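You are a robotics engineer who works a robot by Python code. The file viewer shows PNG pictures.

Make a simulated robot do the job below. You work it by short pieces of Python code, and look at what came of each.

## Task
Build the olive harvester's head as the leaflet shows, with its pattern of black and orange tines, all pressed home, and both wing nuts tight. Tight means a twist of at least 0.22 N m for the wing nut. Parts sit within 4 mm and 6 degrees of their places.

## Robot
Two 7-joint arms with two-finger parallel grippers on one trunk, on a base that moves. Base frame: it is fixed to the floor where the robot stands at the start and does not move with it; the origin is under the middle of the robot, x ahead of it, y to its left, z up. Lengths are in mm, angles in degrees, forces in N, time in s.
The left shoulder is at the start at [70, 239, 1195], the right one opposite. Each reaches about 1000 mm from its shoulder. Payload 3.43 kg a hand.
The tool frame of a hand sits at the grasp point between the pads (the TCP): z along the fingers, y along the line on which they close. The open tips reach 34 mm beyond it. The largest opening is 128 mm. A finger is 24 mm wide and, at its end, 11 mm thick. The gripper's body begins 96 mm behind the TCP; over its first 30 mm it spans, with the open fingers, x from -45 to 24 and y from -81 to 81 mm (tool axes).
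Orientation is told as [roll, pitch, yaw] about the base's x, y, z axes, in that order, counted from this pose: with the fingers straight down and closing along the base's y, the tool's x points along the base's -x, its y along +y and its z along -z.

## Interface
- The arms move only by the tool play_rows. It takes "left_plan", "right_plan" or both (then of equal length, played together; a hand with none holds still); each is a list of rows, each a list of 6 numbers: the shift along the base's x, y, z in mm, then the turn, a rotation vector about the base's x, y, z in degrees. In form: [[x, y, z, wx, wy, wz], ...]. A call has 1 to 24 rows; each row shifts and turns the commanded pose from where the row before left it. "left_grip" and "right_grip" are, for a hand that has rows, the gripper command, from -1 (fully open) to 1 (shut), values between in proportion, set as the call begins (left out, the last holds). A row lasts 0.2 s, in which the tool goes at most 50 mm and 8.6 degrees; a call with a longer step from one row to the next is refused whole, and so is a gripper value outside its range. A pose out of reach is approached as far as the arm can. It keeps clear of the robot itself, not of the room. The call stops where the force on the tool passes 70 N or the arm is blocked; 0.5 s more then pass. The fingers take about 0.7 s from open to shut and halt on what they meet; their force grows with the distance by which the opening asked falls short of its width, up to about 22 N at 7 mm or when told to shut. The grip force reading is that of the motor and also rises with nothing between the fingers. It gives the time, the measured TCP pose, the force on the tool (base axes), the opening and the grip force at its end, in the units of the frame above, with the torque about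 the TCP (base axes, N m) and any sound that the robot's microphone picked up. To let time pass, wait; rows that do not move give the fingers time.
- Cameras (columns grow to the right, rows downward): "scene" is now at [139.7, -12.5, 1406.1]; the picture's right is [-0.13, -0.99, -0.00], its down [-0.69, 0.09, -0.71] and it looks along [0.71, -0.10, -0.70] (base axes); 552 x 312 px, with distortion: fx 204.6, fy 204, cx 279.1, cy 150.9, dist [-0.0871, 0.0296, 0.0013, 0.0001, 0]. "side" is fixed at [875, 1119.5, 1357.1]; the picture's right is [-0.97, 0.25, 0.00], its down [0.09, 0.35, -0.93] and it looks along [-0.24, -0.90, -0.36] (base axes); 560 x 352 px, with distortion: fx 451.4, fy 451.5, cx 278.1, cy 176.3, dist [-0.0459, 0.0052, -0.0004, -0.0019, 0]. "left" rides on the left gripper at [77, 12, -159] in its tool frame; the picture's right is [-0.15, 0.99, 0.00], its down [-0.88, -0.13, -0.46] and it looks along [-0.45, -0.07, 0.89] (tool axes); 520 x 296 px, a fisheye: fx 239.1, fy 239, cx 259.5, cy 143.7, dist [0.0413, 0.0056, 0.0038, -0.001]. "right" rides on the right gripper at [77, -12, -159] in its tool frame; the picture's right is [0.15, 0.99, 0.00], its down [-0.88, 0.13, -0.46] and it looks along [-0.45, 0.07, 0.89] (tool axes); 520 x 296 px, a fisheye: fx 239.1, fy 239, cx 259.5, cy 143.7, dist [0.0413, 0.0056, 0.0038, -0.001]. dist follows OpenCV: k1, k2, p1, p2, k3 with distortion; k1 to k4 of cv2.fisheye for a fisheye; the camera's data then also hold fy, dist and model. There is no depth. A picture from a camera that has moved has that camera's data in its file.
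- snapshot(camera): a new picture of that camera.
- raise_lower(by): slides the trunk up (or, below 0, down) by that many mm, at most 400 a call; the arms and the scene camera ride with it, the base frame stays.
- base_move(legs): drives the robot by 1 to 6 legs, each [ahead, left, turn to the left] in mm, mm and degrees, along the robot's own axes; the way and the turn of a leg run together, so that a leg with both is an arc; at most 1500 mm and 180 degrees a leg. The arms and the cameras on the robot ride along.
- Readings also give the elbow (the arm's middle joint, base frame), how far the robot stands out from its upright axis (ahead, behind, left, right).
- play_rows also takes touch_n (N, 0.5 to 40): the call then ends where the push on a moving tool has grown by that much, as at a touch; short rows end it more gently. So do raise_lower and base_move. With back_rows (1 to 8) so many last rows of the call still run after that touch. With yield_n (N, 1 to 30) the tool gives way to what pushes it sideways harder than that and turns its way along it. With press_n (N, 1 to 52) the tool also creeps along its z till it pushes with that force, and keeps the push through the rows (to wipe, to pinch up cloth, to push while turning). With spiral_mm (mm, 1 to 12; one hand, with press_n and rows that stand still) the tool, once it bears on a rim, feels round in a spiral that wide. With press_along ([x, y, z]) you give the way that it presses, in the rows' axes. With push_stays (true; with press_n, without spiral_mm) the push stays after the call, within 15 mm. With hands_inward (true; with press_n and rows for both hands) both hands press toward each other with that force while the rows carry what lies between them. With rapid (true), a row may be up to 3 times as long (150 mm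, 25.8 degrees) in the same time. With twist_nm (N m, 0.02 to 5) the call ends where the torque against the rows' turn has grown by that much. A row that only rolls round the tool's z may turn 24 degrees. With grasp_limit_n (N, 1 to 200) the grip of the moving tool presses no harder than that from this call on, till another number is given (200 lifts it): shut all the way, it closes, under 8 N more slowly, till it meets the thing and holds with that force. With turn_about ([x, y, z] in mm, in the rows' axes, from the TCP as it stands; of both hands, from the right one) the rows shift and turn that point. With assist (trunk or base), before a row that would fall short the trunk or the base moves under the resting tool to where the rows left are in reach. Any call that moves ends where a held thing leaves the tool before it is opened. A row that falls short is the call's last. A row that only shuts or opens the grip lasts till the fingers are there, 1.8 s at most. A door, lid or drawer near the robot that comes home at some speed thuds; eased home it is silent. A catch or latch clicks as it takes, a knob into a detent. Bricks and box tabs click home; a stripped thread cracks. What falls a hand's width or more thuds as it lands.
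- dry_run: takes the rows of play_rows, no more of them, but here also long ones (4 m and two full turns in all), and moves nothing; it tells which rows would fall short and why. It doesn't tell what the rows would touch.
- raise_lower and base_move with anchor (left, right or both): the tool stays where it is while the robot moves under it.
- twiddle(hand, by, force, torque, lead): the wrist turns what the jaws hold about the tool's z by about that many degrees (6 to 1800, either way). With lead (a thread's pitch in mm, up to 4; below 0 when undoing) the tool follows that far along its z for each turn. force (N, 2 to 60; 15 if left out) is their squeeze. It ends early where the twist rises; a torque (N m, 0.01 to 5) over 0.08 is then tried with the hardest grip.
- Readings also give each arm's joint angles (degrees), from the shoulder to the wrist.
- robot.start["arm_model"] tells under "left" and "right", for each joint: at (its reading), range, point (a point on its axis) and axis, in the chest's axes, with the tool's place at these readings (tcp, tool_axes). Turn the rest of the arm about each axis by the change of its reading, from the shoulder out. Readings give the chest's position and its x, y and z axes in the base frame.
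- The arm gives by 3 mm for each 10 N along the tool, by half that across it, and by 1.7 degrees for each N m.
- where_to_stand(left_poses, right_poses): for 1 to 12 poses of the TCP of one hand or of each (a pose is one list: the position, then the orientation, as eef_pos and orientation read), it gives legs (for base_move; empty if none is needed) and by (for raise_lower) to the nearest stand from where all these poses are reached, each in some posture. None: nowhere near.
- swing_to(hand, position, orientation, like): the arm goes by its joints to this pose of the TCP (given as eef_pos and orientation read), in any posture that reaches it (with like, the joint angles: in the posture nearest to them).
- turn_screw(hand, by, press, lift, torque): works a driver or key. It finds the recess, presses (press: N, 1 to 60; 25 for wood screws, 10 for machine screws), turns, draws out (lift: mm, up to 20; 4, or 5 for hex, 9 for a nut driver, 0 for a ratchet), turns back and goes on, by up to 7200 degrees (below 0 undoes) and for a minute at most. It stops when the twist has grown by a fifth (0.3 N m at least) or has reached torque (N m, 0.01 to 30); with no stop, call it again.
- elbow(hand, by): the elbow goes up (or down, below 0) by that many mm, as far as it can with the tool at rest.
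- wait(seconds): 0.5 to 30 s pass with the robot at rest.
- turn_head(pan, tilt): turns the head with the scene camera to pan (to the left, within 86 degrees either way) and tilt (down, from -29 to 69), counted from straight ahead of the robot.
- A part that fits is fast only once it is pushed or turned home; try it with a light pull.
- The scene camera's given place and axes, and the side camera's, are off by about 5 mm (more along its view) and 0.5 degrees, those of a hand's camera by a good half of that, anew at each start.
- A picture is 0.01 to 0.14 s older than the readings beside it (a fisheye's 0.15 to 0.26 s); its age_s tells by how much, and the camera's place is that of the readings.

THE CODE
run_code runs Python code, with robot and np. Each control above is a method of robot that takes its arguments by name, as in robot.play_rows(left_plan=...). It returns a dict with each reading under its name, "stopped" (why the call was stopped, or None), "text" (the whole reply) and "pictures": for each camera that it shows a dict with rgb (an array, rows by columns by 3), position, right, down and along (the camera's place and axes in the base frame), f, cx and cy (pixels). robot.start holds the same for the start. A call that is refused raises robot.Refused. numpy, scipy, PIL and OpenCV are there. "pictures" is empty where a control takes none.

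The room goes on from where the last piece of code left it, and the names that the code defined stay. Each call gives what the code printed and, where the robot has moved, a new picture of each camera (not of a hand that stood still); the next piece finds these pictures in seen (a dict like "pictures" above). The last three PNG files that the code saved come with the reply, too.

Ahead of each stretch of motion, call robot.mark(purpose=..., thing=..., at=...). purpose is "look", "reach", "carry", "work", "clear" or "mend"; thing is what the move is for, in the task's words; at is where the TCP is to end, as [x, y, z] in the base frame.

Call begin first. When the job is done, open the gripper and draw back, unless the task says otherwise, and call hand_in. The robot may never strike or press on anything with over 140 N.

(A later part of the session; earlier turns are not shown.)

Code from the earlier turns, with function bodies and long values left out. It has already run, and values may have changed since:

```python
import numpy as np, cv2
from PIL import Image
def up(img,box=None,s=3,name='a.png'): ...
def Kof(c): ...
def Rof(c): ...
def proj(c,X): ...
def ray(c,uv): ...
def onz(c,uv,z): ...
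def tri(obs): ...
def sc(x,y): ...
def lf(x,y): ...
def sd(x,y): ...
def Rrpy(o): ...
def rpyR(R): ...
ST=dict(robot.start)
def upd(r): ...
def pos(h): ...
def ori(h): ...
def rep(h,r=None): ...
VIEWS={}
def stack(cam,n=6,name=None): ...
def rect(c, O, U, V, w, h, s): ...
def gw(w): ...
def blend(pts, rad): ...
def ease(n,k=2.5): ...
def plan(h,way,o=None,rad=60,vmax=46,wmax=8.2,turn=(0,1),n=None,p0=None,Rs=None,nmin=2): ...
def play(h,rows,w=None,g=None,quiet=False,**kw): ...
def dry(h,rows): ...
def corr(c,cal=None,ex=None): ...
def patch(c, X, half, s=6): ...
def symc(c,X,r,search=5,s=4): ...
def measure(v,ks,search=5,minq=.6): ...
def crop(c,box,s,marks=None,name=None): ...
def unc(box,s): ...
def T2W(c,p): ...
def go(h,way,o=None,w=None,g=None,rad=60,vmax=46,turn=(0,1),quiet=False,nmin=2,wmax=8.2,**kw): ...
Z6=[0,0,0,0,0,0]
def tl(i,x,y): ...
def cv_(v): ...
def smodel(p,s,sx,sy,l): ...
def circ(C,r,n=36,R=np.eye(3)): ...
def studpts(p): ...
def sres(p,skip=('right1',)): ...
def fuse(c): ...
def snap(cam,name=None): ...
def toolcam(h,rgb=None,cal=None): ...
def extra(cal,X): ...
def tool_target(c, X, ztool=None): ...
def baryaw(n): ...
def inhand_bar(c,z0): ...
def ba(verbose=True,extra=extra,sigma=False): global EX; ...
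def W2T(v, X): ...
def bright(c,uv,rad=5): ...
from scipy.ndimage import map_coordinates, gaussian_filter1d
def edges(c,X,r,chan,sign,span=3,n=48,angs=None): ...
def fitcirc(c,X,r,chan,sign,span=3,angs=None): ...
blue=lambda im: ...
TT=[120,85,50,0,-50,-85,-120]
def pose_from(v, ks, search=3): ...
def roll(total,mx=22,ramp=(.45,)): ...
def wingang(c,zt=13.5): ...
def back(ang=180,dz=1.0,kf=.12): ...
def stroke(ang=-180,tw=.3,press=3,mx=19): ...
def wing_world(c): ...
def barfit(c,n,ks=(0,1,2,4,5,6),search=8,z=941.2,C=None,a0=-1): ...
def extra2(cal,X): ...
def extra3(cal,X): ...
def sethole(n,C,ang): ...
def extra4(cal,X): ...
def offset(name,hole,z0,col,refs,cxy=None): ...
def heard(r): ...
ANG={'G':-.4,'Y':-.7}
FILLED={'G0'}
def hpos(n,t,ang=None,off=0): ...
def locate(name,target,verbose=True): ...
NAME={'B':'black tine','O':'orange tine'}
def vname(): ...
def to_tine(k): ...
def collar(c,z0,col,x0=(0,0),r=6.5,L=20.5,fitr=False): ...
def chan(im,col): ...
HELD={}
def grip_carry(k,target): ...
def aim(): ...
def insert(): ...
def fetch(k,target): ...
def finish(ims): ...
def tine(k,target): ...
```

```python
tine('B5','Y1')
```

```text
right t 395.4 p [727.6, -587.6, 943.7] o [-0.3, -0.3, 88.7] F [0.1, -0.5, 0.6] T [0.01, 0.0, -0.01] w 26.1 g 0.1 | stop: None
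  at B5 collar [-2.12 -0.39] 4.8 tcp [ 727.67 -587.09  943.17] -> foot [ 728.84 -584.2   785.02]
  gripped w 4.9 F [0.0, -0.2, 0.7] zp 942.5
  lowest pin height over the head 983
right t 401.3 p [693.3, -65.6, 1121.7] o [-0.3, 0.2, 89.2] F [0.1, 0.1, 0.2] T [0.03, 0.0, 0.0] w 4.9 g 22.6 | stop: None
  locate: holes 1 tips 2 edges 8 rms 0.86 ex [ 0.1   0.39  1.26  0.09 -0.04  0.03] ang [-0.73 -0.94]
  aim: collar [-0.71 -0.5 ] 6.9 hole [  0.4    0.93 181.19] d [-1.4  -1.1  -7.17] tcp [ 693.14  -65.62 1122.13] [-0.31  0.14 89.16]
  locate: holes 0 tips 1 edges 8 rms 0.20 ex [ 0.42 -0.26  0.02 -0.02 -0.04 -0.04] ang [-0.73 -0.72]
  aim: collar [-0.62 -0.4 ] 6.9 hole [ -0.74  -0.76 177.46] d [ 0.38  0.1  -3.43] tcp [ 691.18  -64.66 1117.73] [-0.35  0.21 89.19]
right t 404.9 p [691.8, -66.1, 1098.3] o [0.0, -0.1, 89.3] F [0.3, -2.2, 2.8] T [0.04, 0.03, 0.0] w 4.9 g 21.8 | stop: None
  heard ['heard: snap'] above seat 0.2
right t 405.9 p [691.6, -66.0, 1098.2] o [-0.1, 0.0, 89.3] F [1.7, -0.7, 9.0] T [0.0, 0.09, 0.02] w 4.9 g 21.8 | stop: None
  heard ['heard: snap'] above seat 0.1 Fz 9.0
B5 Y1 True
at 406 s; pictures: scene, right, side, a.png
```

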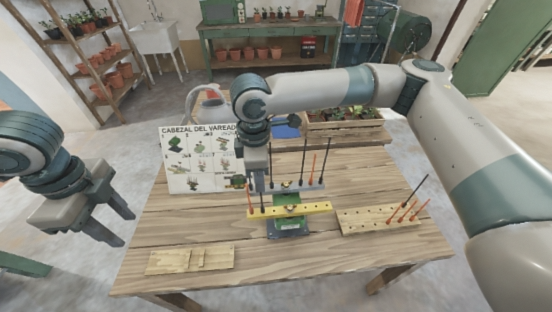

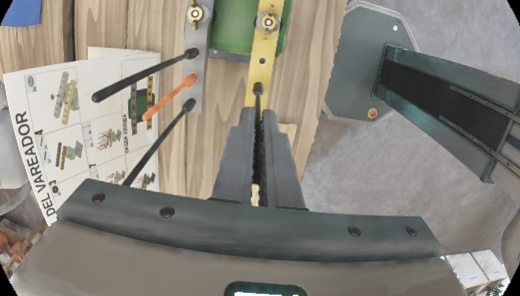

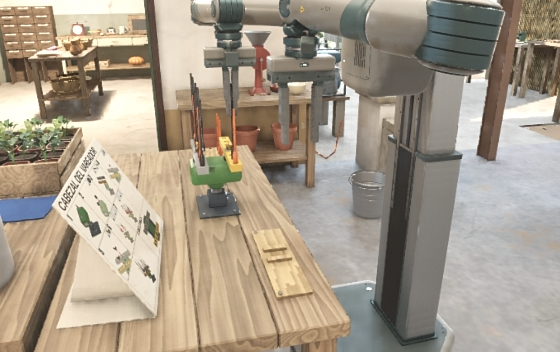

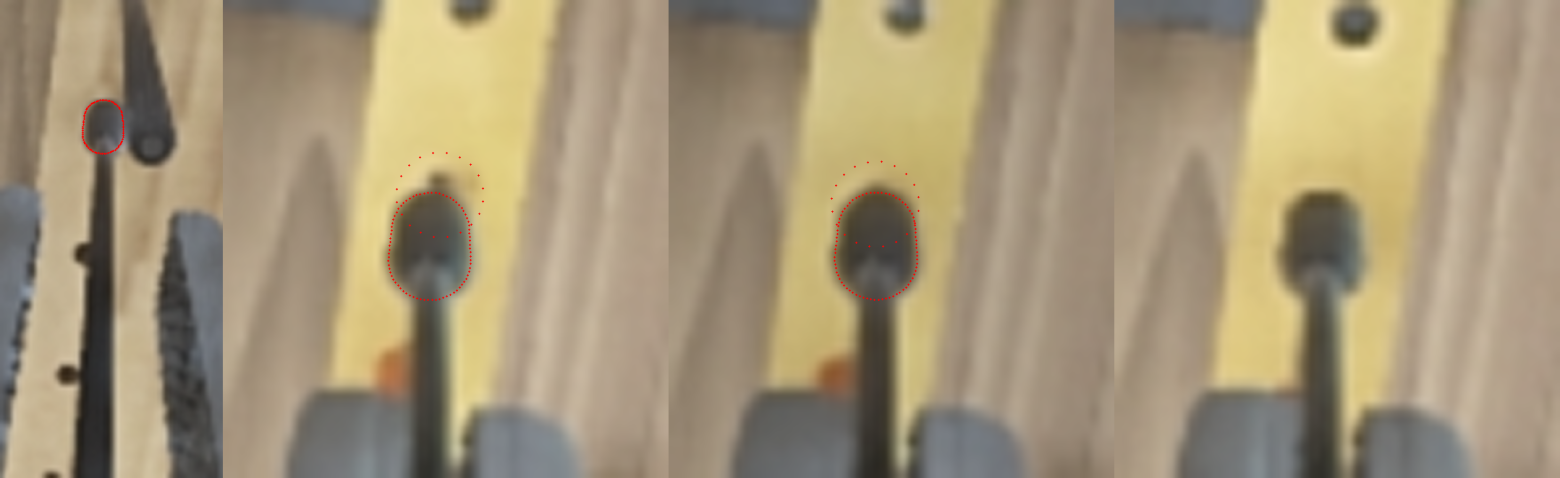

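```python
tine('O4','Y2')
```

```text
right t 411.3 p [668.8, -533.3, 904.5] o [-0.2, 0.3, 88.8] F [-0.2, 0.7, 0.1] T [0.01, 0.02, -0.03] w 26.4 g 0.0 | stop: None
  at O4 collar [-0.04 -0.25] 5.1 tcp [ 669.34 -533.13  904.11] -> foot [ 670.09 -533.61  785.  ]
  gripped w 4.9 F [0.3, 0.6, 0.3] zp 904.4
  lowest pin height over the head 983
right t 417.0 p [690.7, -99.6, 1084.3] o [-0.2, 0.0, 89.2] F [-0.7, 0.0, -1.0] T [0.0, 0.02, -0.03] w 4.9 g 22.1 | stop: None
  locate: holes 1 tips 2 edges 8 rms 0.60 ex [-0.64 -0.07  0.66  0.02  0.05  0.03] ang [-0.73 -1.04]
  aim: collar [ 1.36 -0.04] 5.1 hole [  0.57   0.13 143.64] d [-0.14  0.78 -7.71] tcp [ 690.97  -99.77 1084.34] [-0.21  0.07 89.21]
right t 419.6 p [692.5, -97.7, 1059.8] o [-0.2, -0.1, 89.2] F [0.4, 3.0, 2.2] T [0.1, 0.02, 0.0] w 4.9 g 22.6 | stop: None
  heard ['heard: snap'] above seat -0.2
right t 420.5 p [692.5, -97.7, 1059.8] o [-0.2, -0.1, 89.2] F [-0.2, 2.7, 6.8] T [-0.01, 0.11, 0.03] w 4.9 g 22.4 | stop: None
  heard ['heard: snap'] above seat -0.2 Fz 6.8
O4 Y2 True
at 421 s; pictures: scene, right, side, a.png
```

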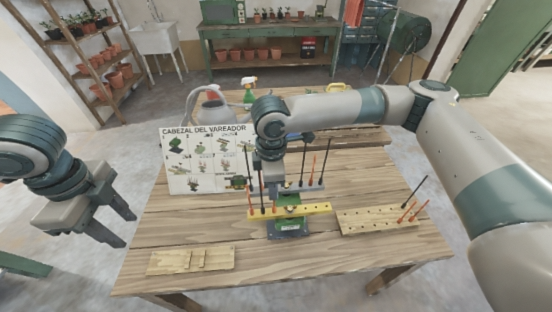

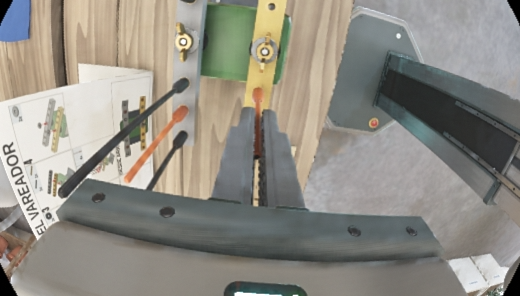

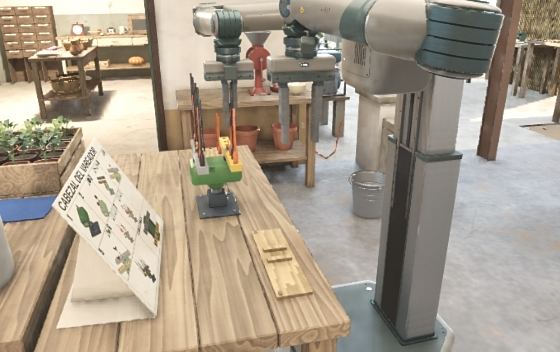

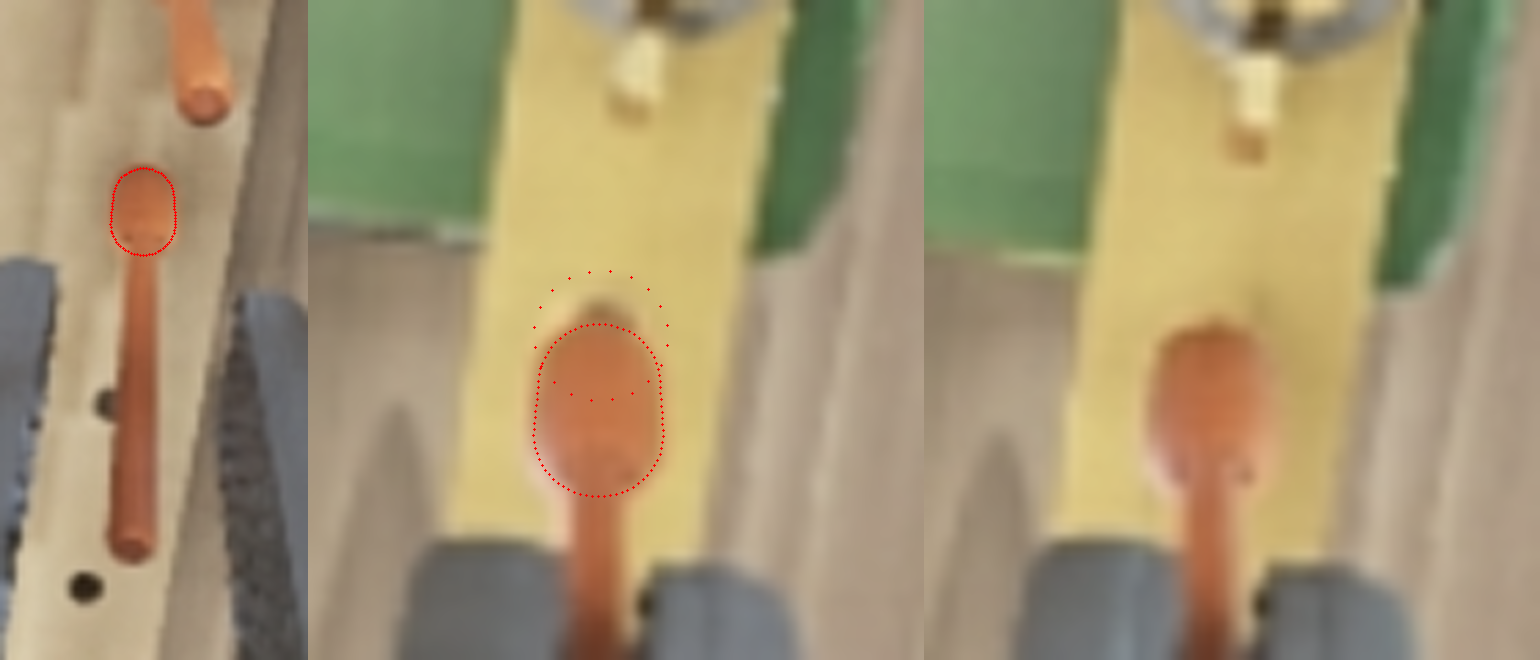

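```python
tine('O5','Y4')
```

```text
right t 426.7 p [667.6, -585.1, 906.5] o [0.2, -0.5, 88.7] F [-0.4, 0.0, -0.2] T [-0.01, 0.0, -0.01] w 26.1 g 0.1 | stop: None
  at O5 collar [-1.7  -1.13] 5.1 tcp [ 667.41 -585.46  906.57] -> foot [ 668.24 -582.85  785.01]
  gripped w 4.7 F [-0.2, -0.2, 0.5] zp 907.0
  lowest pin height over the head 977
right t 432.0 p [689.6, -201.1, 1084.8] o [0.1, 0.1, 89.0] F [0.2, -0.5, 0.2] T [-0.01, -0.04, -0.04] w 4.7 g 21.6 | stop: None
  locate: holes 1 tips 0 edges 8 rms 0.24 ex [ 0.16  0.54  0.25  0.06 -0.02  0.  ] ang [-0.73 -1.19]
  aim: collar [-0.91 -0.4 ] 5.2 hole [  0.16  -1.97 145.32] d [ 1.54 -1.11 -6.84] tcp [ 688.96 -200.39 1085.32] [ 0.09  0.14 89.04]
  locate: holes 1 tips 0 edges 8 rms 0.24 ex [-0.09 -0.41 -0.19 -0.05  0.01 -0.  ] ang [-0.73 -1.14]
  aim: collar [-0.87 -0.64] 5.0 hole [ -1.94  -0.47 142.25] d [-0.16  1.07 -3.77] tcp [ 689.74 -201.01 1082.43] [ 0.06  0.11 89.07]
right t 435.3 p [689.7, -200.3, 1063.8] o [0.0, -0.1, 89.1] F [0.3, -1.6, 5.4] T [0.11, 0.02, 0.02] w 4.7 g 22.0 | stop: None
  heard ['heard: snap'] above seat 1.2
right t 436.3 p [689.7, -200.3, 1063.8] o [0.0, 0.0, 89.2] F [-0.4, -2.1, 6.7] T [0.13, 0.0, 0.02] w 4.7 g 22.6 | stop: None
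  heard ['heard: snap'] above seat 1.2 Fz 6.7
O5 Y4 True
at 436 s; pictures: scene, right, side, a.png
```

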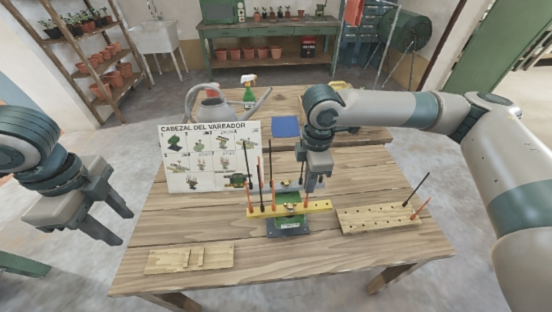

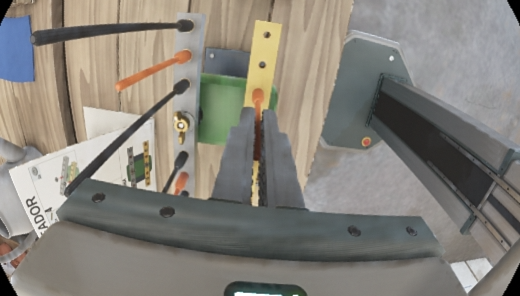

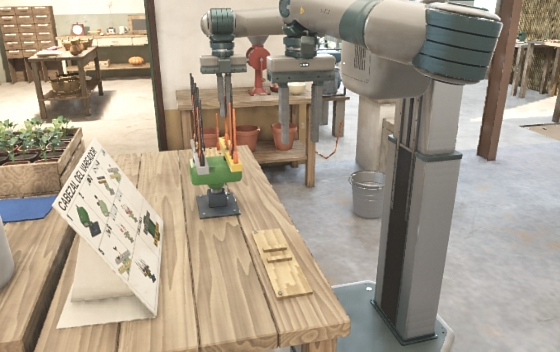

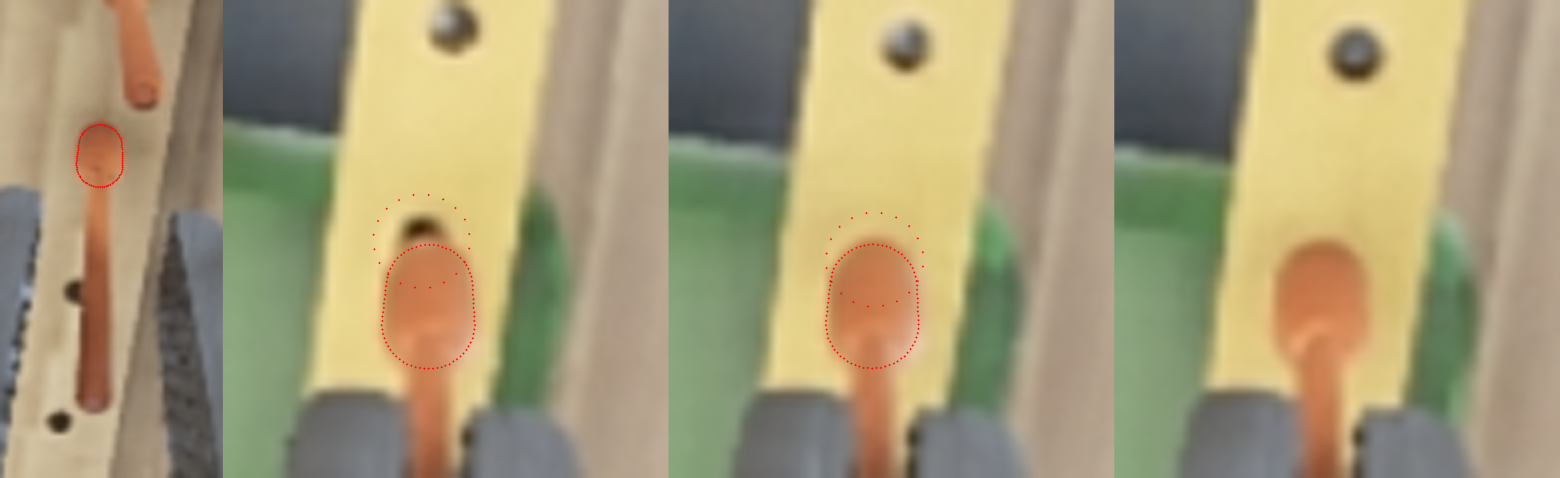

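```python
tine('B6','Y5')
```

```text
right t 441.7 p [730.3, -633.4, 940.2] o [0.3, 0.4, 89.2] F [0.7, -0.7, -0.4] T [-0.02, 0.02, -0.01] w 26.1 g 0.0 | stop: None
  at B6 collar [0.22 1.68] 6.3 tcp [ 729.74 -633.08  940.76] -> foot [ 727.25 -634.39  785.02]
  gripped w 5.3 F [-1.7, -0.7, -0.5] zp 940.9
  lowest pin height over the head 977
right t 447.0 p [688.8, -236.8, 1120.3] o [-0.5, 0.1, 88.6] F [0.5, 0.1, -1.6] T [0.01, 0.01, 0.04] w 5.3 g 22.1 | stop: None
  locate: holes 1 tips 0 edges 8 rms 0.39 ex [ 0.39  0.78  0.26  0.1  -0.05  0.  ] ang [-0.73 -1.09]
  aim: collar [ 1.62 -0.33] 7.0 hole [ -1.04  -0.66 180.66] d [ 0.47  2.62 -8.3 ] tcp [ 688.16 -236.87 1120.5 ] [-0.55  0.14 88.59]
  locate: holes 1 tips 0 edges 8 rms 0.41 ex [ 0.26 -0.03 -0.01 -0.   -0.04  0.01] ang [-0.73 -1.39]
  aim: collar [ 1.64 -0.22] 7.0 hole [ -0.04   0.82 175.64] d [-0.97  1.7  -3.28] tcp [ 688.92 -234.48 1115.75] [-0.53  0.15 88.54]
B6 Y5 False
at 448 s; pictures: scene, right, side, a.png
```

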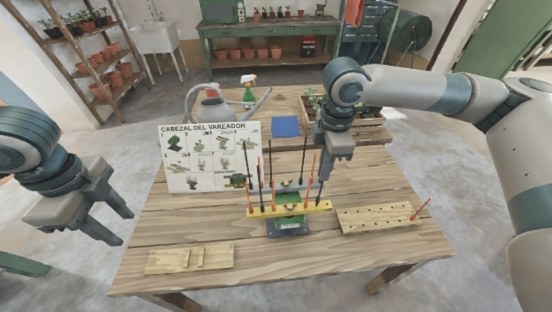

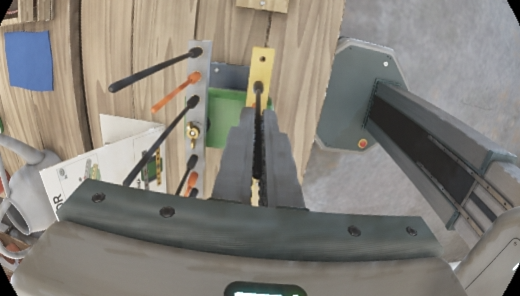

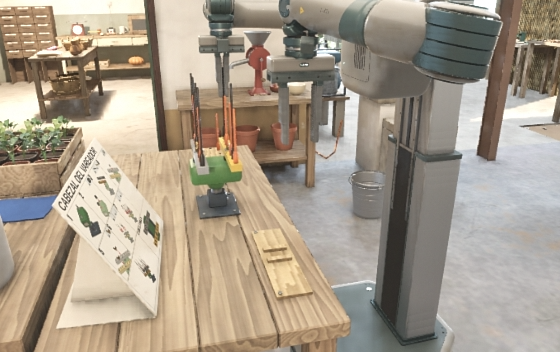

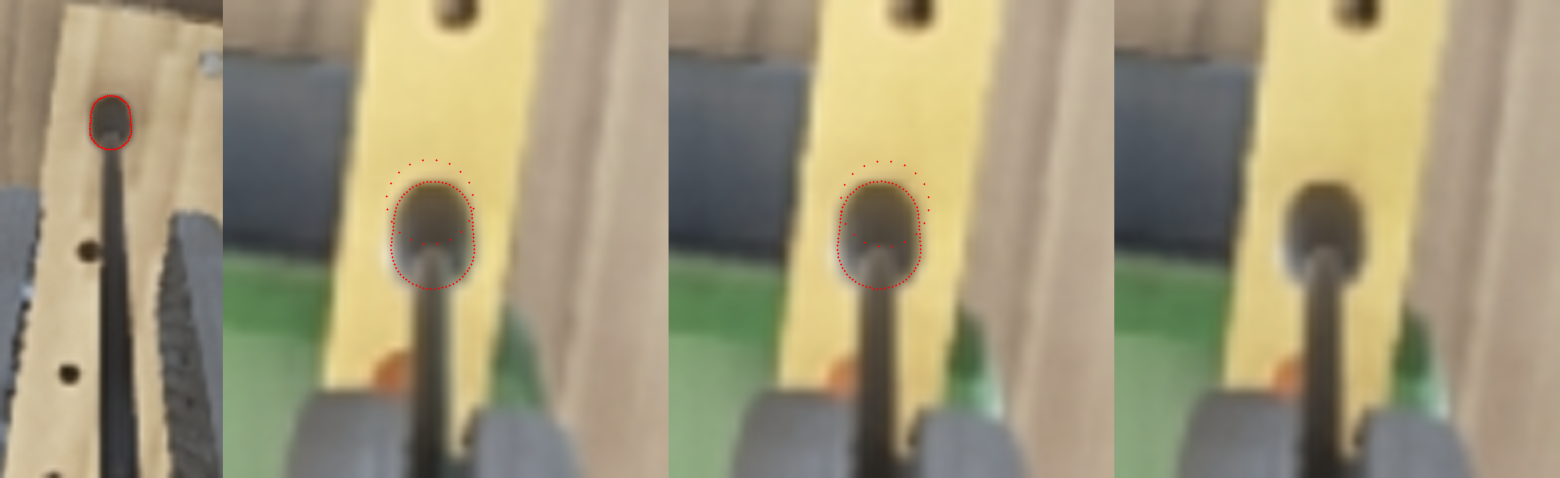

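```python
H=hpos('Y',TT[5])
robot.mark(purpose='carry',thing=NAME['B'],at=[H[0],H[1],HELD['seat']])
play('right',[[-0.6,1.3,0,0,0,0],Z6,Z6],quiet=True)
d,im=aim(); ok=False
if np.hypot(*d[:2])<1.6: ok=insert()
finish([im]); print(ok)
```

```text
locate: holes 1 tips 0 edges 8 rms 0.20 ex [ 0.22 -0.41 -0.15 -0.05 -0.03 -0.01] ang [-0.73 -1.28]
  aim: collar [ 1.57 -0.25] 6.8 hole [  0.99   0.38 175.39] d [-0.58  0.59 -3.02] tcp [ 688.54 -233.02 1115.6 ] [-0.52  0.07 88.56]
right t 451.1 p [691.1, -233.4, 1097.7] o [-0.2, 0.5, 88.5] F [0.6, -0.5, 4.6] T [-0.16, 0.26, 0.02] w 5.3 g 22.2 | stop: None
  heard ['heard: snap'] above seat 1.2
right t 452.0 p [690.1, -232.0, 1097.8] o [-0.3, 0.5, 88.4] F [1.2, -2.4, 11.9] T [-0.21, 0.26, -0.03] w 5.3 g 21.8 | stop: None
  heard ['heard: snap'] above seat 1.3 Fz 11.9
True
at 452 s; pictures: scene, right, side, a.png
```

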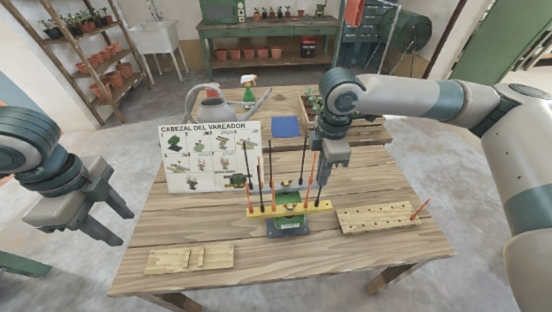

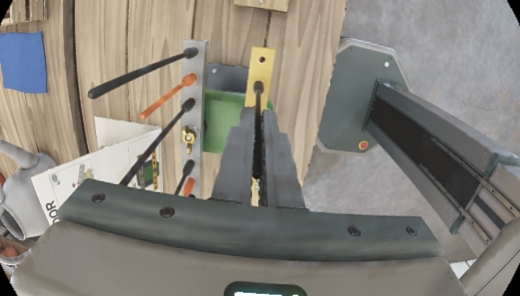

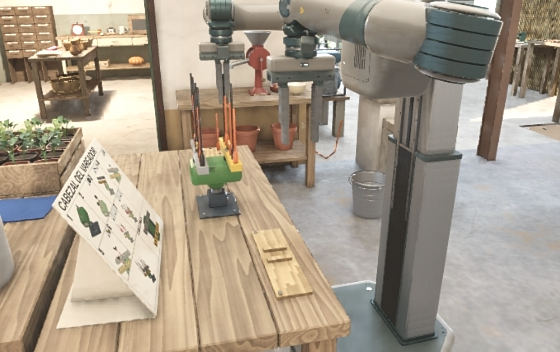

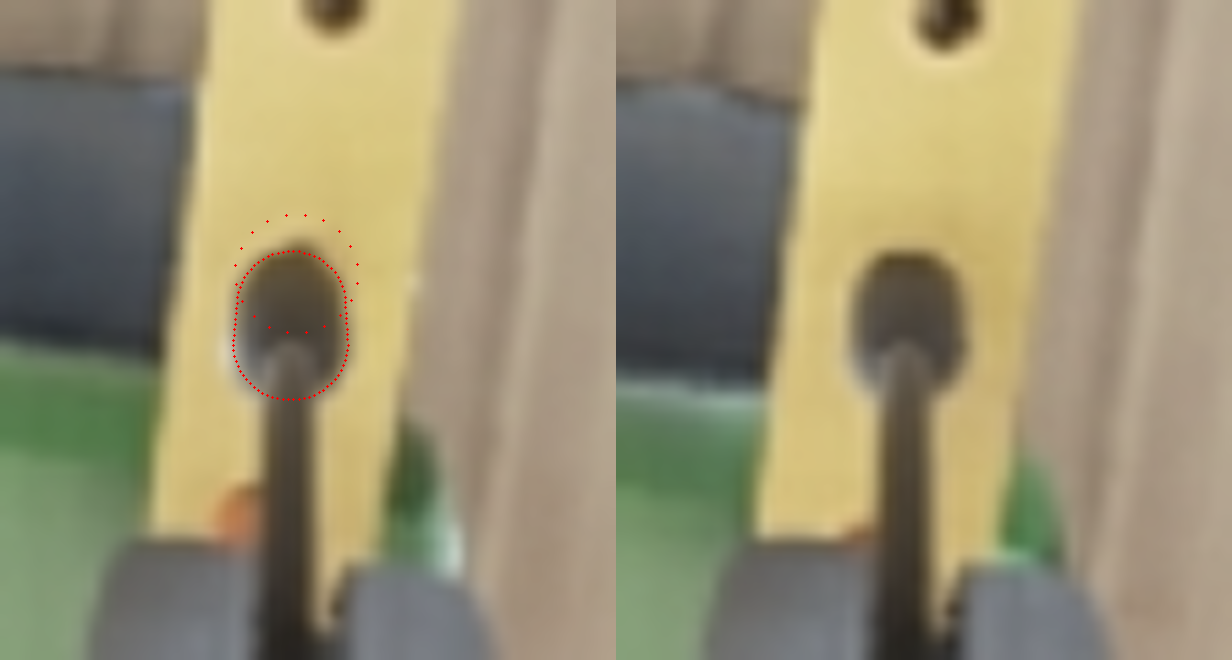

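```python
tine('O6','Y6')
```

```text
right t 457.5 p [667.1, -635.6, 907.3] o [-0.4, -0.3, 89.1] F [0.0, -0.3, 0.1] T [-0.01, 0.0, 0.02] w 26.4 g 0.0 | stop: None
  at O6 collar [-0.28  1.18] 5.2 tcp [ 667.42 -635.17  907.8 ] -> foot [ 667.19 -634.26  785.  ]
  gripped w 4.8 F [-1.3, -0.2, 0.6] zp 907.4
  lowest pin height over the head 977
right t 462.4 p [688.1, -270.5, 1086.9] o [-0.2, 0.0, 89.0] F [0.2, -0.5, -1.0] T [-0.02, 0.03, -0.03] w 4.8 g 22.1 | stop: None
  locate: holes 0 tips 0 edges 8 rms 0.26 ex [ 0.35  0.04  0.01  0.   -0.04 -0.01] ang [-0.73 -0.82]
  aim: collar [ 0.41 -0.66] 5.0 hole [ -0.88  -1.28 146.99] d [ 0.67  1.28 -8.09] tcp [ 688.38 -270.86 1087.08] [-0.2   0.   89.03]
right t 464.9 p [688.6, -267.5, 1064.0] o [-0.2, -0.1, 89.0] F [0.0, -1.5, 5.0] T [0.08, 0.1, 0.03] w 4.8 g 21.9 | stop: None
  heard ['heard: snap'] above seat 1.0
right t 465.9 p [688.1, -267.4, 1063.9] o [-0.2, -0.1, 88.9] F [0.9, -2.9, 9.7] T [0.1, 0.07, -0.05] w 4.8 g 22.2 | stop: None
  heard ['heard: snap'] above seat 0.9 Fz 9.7
O6 Y6 True
at 466 s; pictures: scene, right, side, a.png
```

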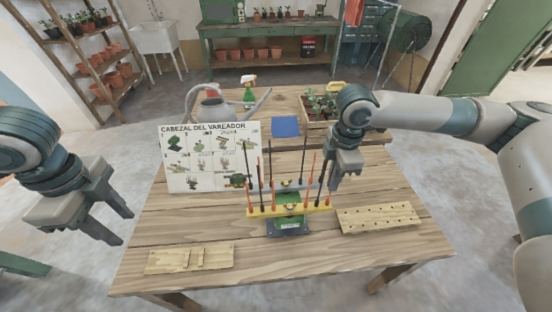

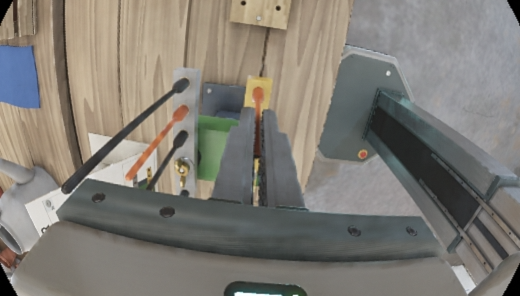

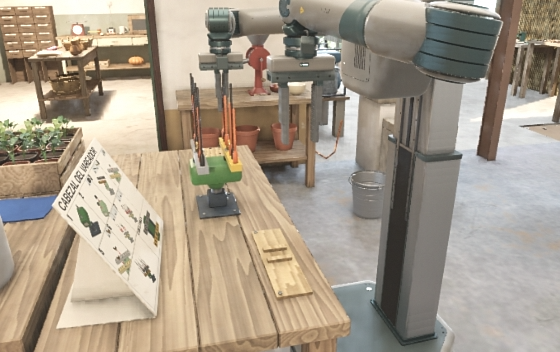

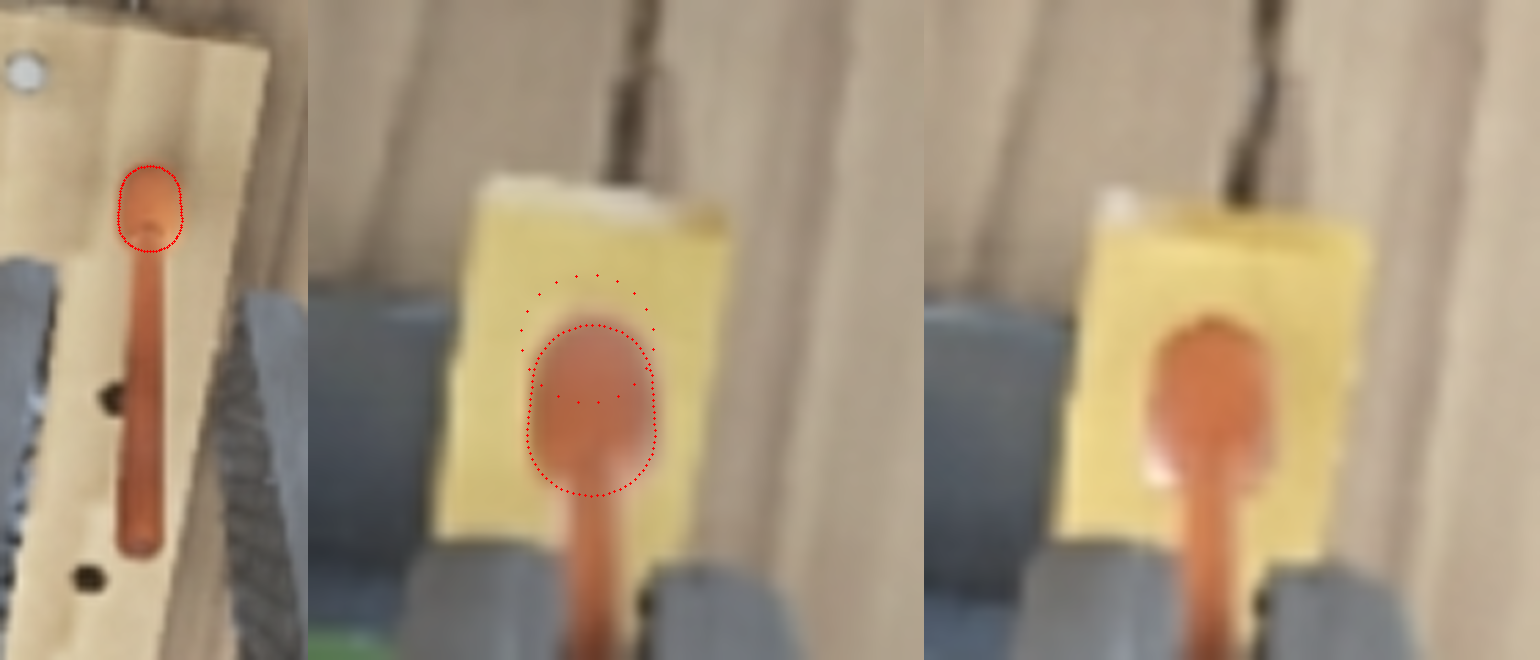

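```python
nm=vname(); c=stack('right',4,nm)
for b in 'GY':
    try: print(b, barfit(corr(nm),b))
    except Exception as e: print(b,'err',e)
```

```text
G err string indices must be integers, not 'str'
Y err string indices must be integers, not 'str'
at 466 s; pictures: none, as the robot has not moved
```

```python
c=corr(VIEWS[nm]); im=c['rgb'].astype(float)
def edges(c,n0,ts):
    im=c['rgb'].astype(float); out=[]
    for t in ts:
        oo=np.arange(-5,5.01,.1); pair=[]
        for sg in(-1,1):
            uv=proj(c,[hpos(n0,t,off=sg*(15+o)) for o in oo])
            g=(im[...,2]-.6*im[...,0]) if n0=='G' else (im[...,0]+im[...,1]-2*im[...,2])*.5
            dp=-np.gradient(map_coordinates(g,[uv[:,1],uv[:,0]],order=3,prefilter=False)); j=dp.argmax()
            pair.append(sg*(15+oo[j]))
        out.append((t,)+tuple(np.round(pair,1)))
    return out
print(ANG)
print(edges(c,'G',[-132,-128,-102,-67,-30]))
print(edges(c,'Y',[-132,-128,-120,-112]))
Q=np.vstack([proj(c,[hpos(n,t,-1.15,off=o) for t in np.arange(-135,136,5) for o in(-15,15)]) for n in 'GY'])
Image.fromarray(crop(c,(140,50,300,210),8,Q)).save('a.png')
```

```text
{'G': np.float64(-0.7346477498311309), 'Y': np.float64(-0.8165867207569337)}
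[(-132, np.float64(-19.2), np.float64(15.3)), (-128, np.float64(-19.9), np.float64(15.4)), (-102, np.float64(-19.2), np.float64(14.8)), (-67, np.float64(-19.0), np.float64(11.5)), (-30, np.float64(-14.6), np.float64(11.7))]
[(-132, np.float64(-15.4), np.float64(14.7)), (-128, np.float64(-15.2), np.float64(14.9)), (-120, np.float64(-15.3), np.float64(14.8)), (-112, np.float64(-15.2), np.float64(15.2))]
at 466 s; pictures: a.png
```

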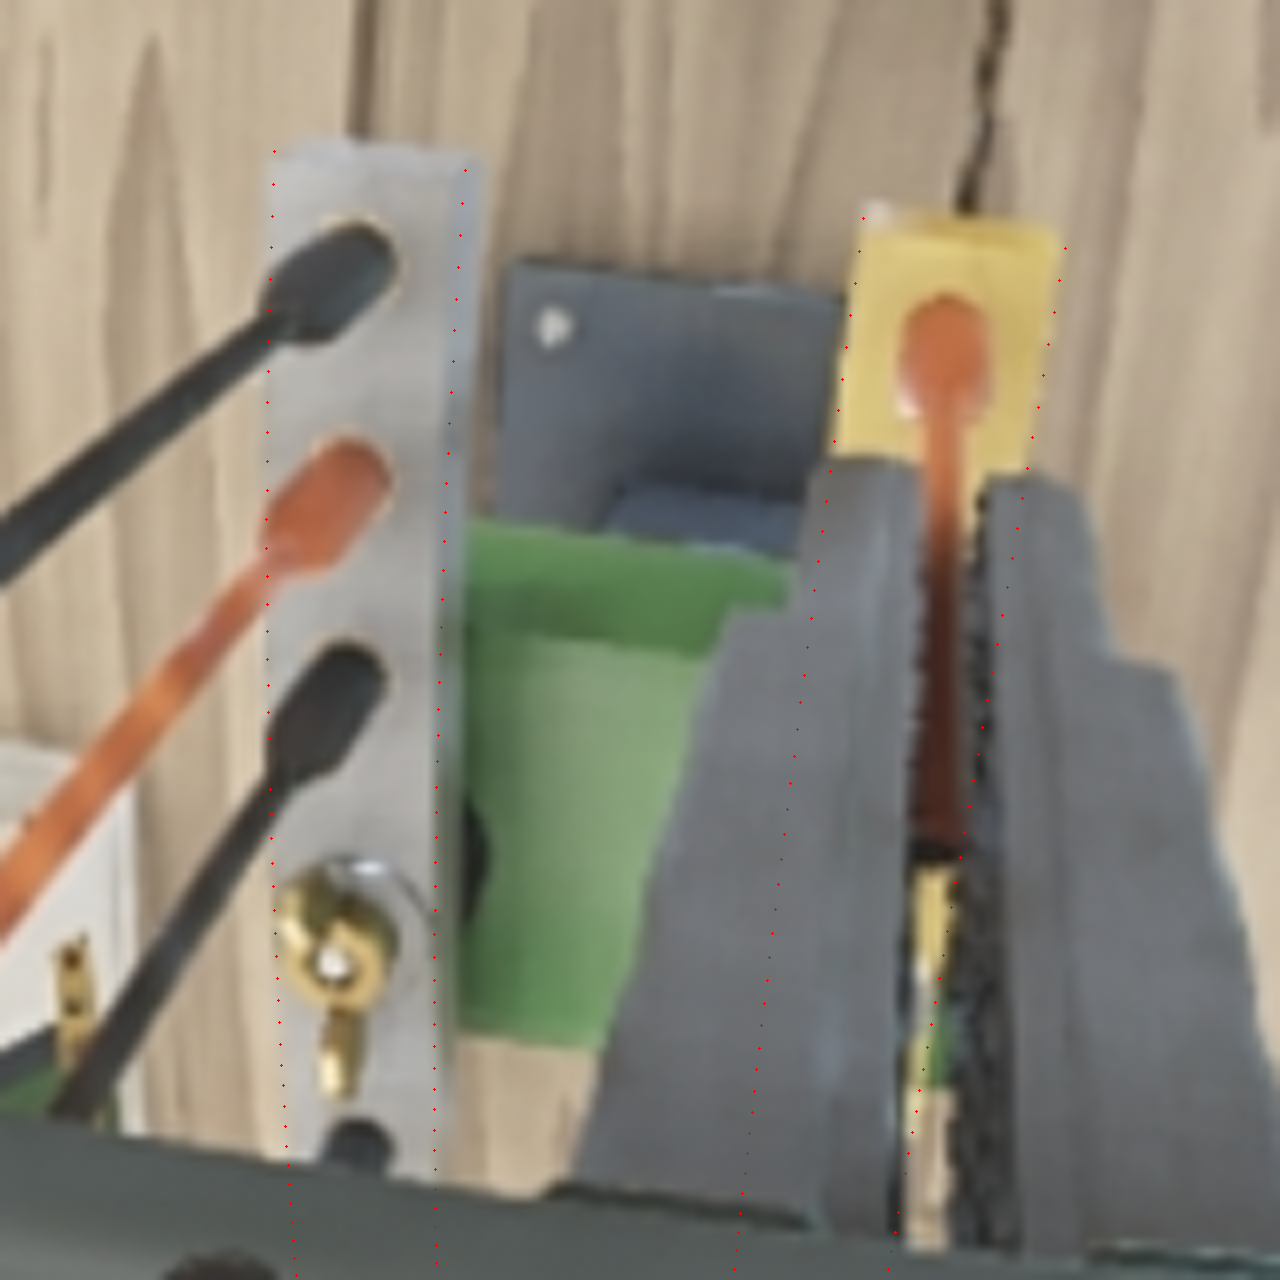

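```python
p=pos('right'); end=[600,-430,1125]
robot.mark(purpose='clear',thing='tine',at=end)
play('right',[Z6],w=26,quiet=True)
rows=np.vstack([plan('right',[[p[0],p[1]-75,p[2]+4],end],[0,0,89],rad=[40]),[Z6]])
d=robot.dry_run(right_plan=rows.tolist()); print(d['text'][:200])
if 'every row' in d['text']:
    r=play('right',rows,w=52); print(heard(r))
cs=stack('scene',5); sd=stack('side',5)
Image.fromarray(np.hstack([crop(cs,(230,125,350,245),7),crop(sd,(160,80,280,200),6)[:840]] if False else [crop(cs,(230,125,350,245),6),crop(sd,(160,80,280,200),6)])).save('a.png')
Image.fromarray(crop(cs,(155,115,270,200),11)).save('b.png')
```

```text
every row is in reach
right t 470.0 p [600.4, -432.0, 1120.1] o [-0.1, -0.1, 89.5] F [0.6, 0.9, 0.2] T [-0.02, -0.02, 0.02] w 52.1 g 0.1 | stop: None
[]
at 470 s; pictures: scene, right, side, a.png, b.png
```

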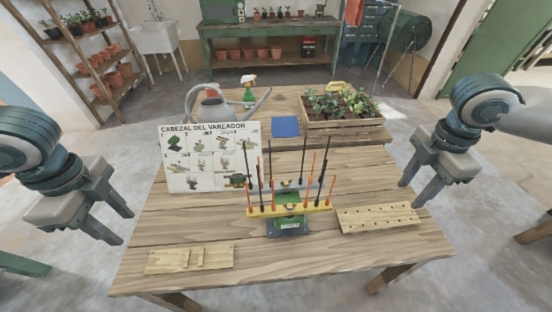

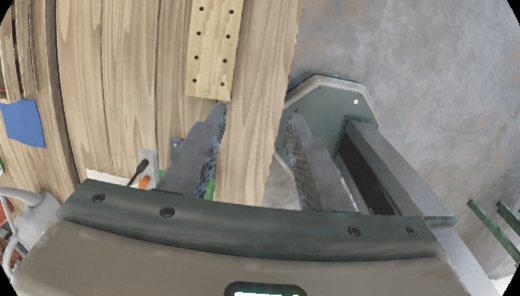

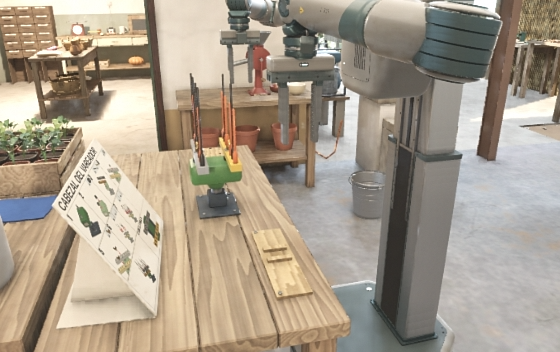

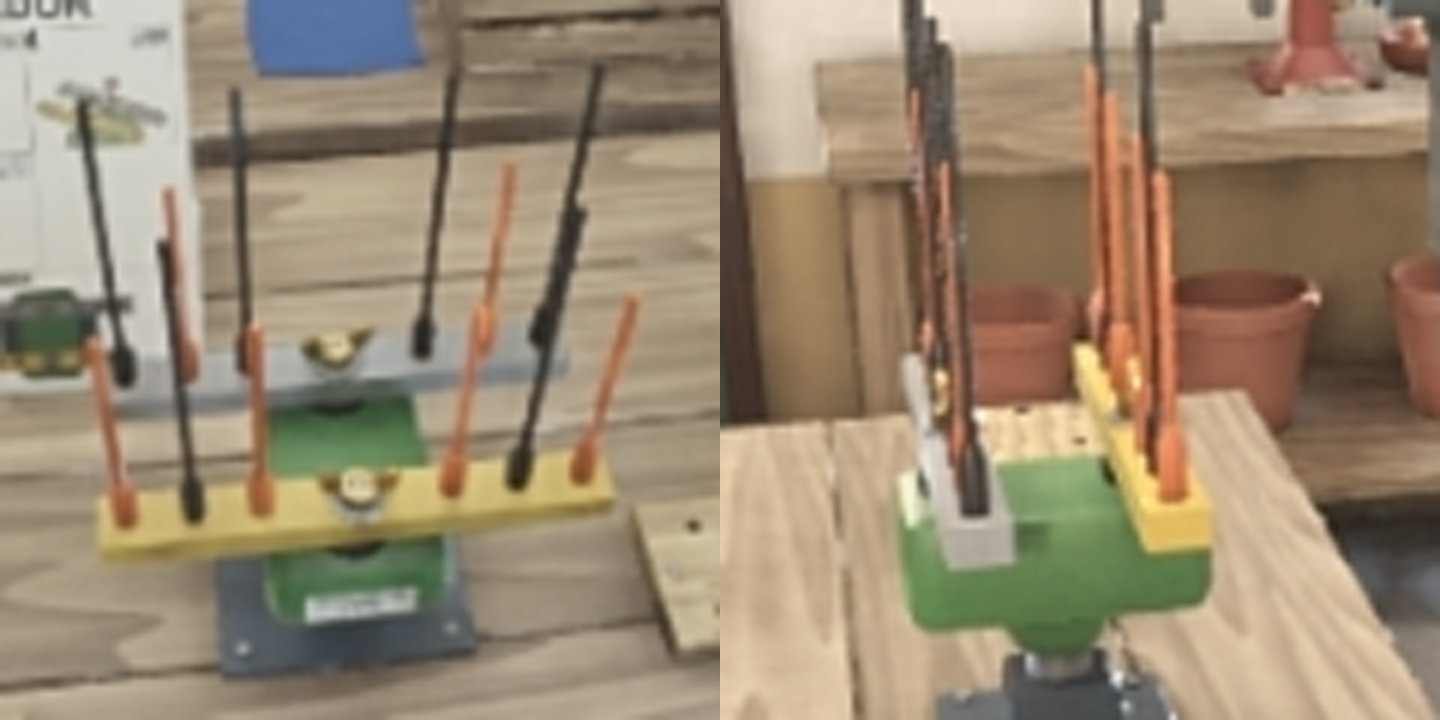

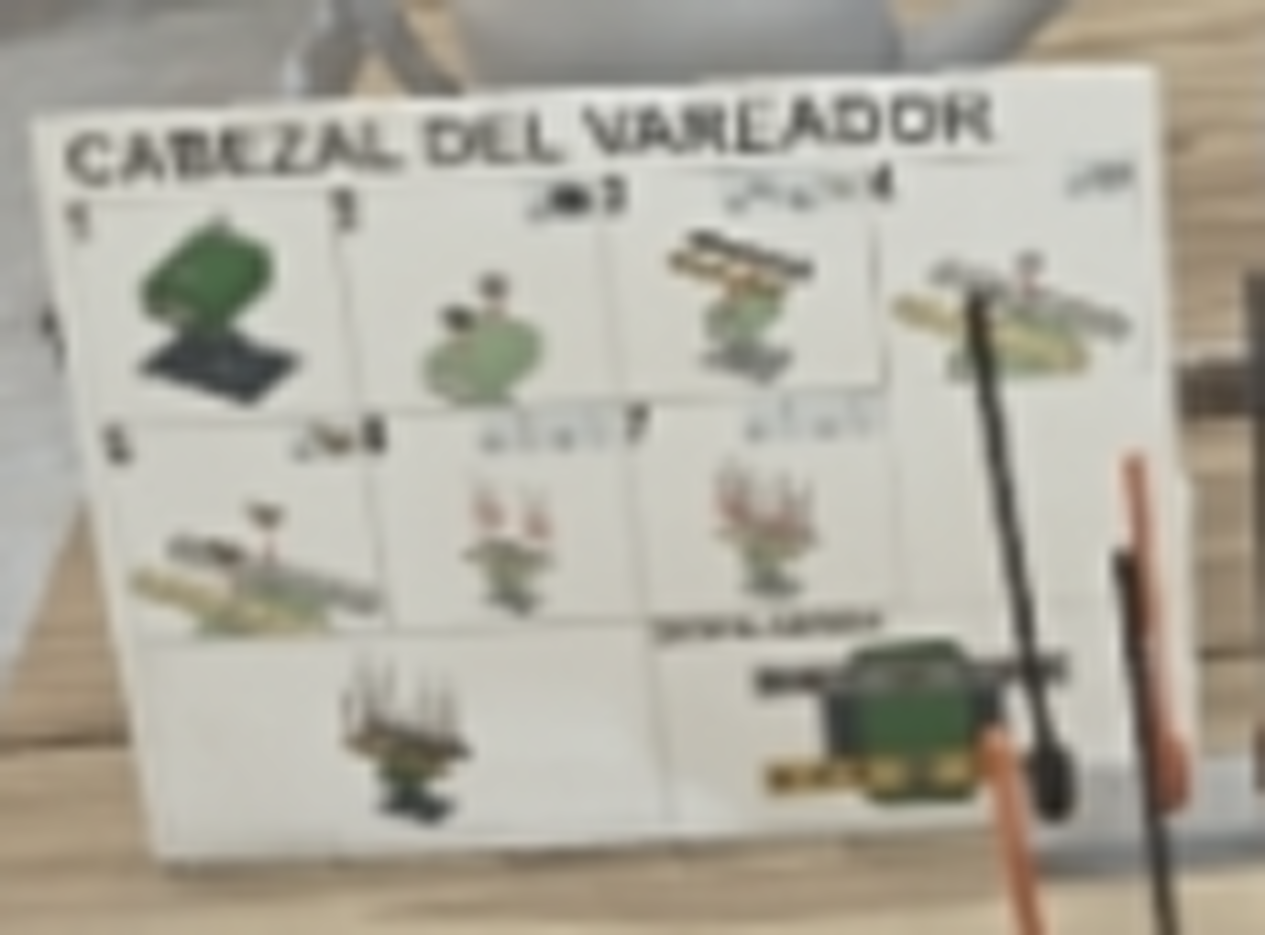

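```python
pat={'G':'BOB BOB','Y':'OBO OBO'}
tips=[]; 
for n in 'GY':
    for i in (0,1,2,4,5,6):
        H=hpos(n,TT[i],-1.15); L=207 if pat[n][i]=='B' else 148
        tips+= [np.r_[H[:2],940.6+L], np.r_[H[:2],940.6]]
try:
    c1=corr(cs); c2=corr(sd)
except Exception as e:
    print('corr',e); c1,c2=cs,sd
a=crop(c1,(235,128,345,228),7,proj(c1,tips)); b=crop(c2,(170,68,270,168),7,proj(c2,tips))
Image.fromarray(np.hstack([a,b])).save('a.png')
s0=robot.start['pictures']['side']['rgb']; s1=np.clip(sd['rgb'],0,255).astype(np.uint8)
Image.fromarray(cv2.resize(np.hstack([s0[100:352,0:380],s1[100:352,0:380]]),None,fx=2,fy=2,interpolation=cv2.INTER_CUBIC)).save('b.png')
print(sorted(FILLED), ST['left_gripper_width'], ST['right_gripper_width'])
```

```text
['G0', 'G1', 'G2', 'G4', 'G5', 'G6', 'Y0', 'Y1', 'Y2', 'Y4', 'Y5', 'Y6'] 52.2 52.1
at 470 s; pictures: a.png, b.png
```

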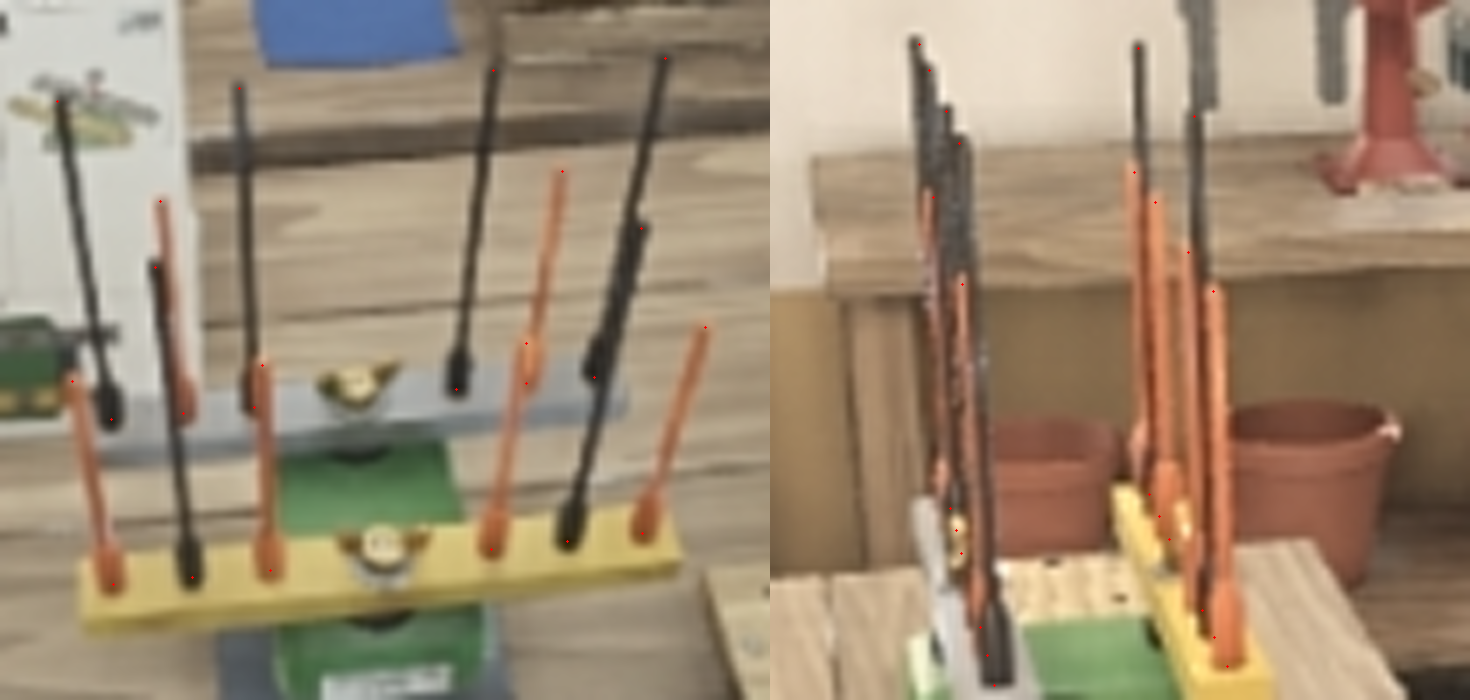

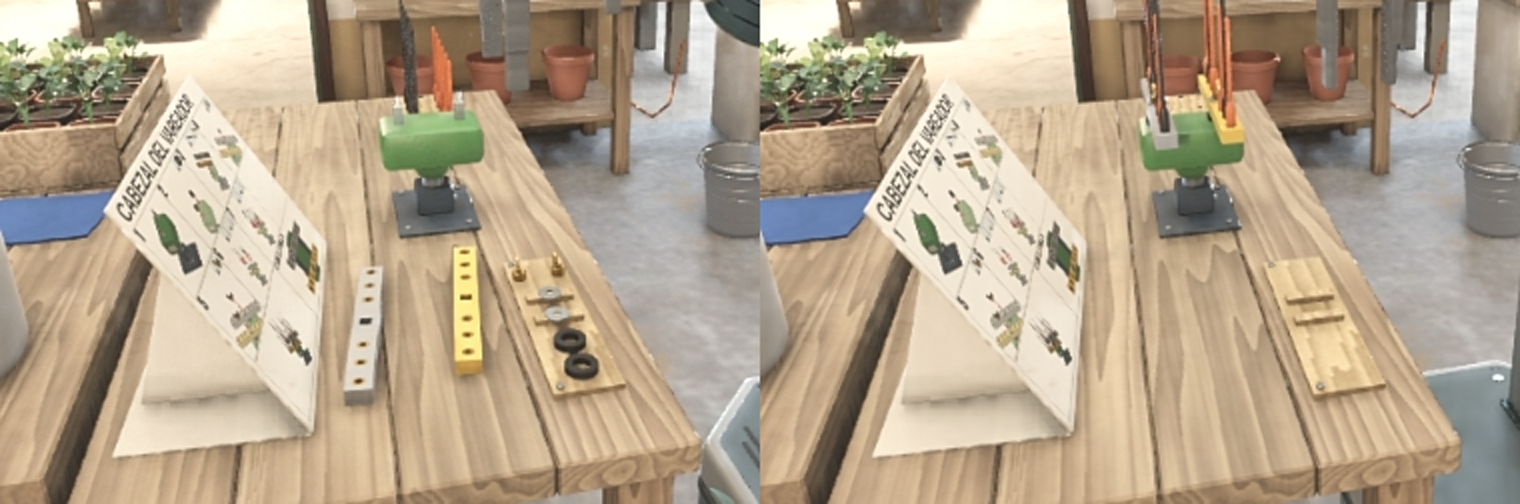

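Request:
hand_in()

```text
Handed in.
```

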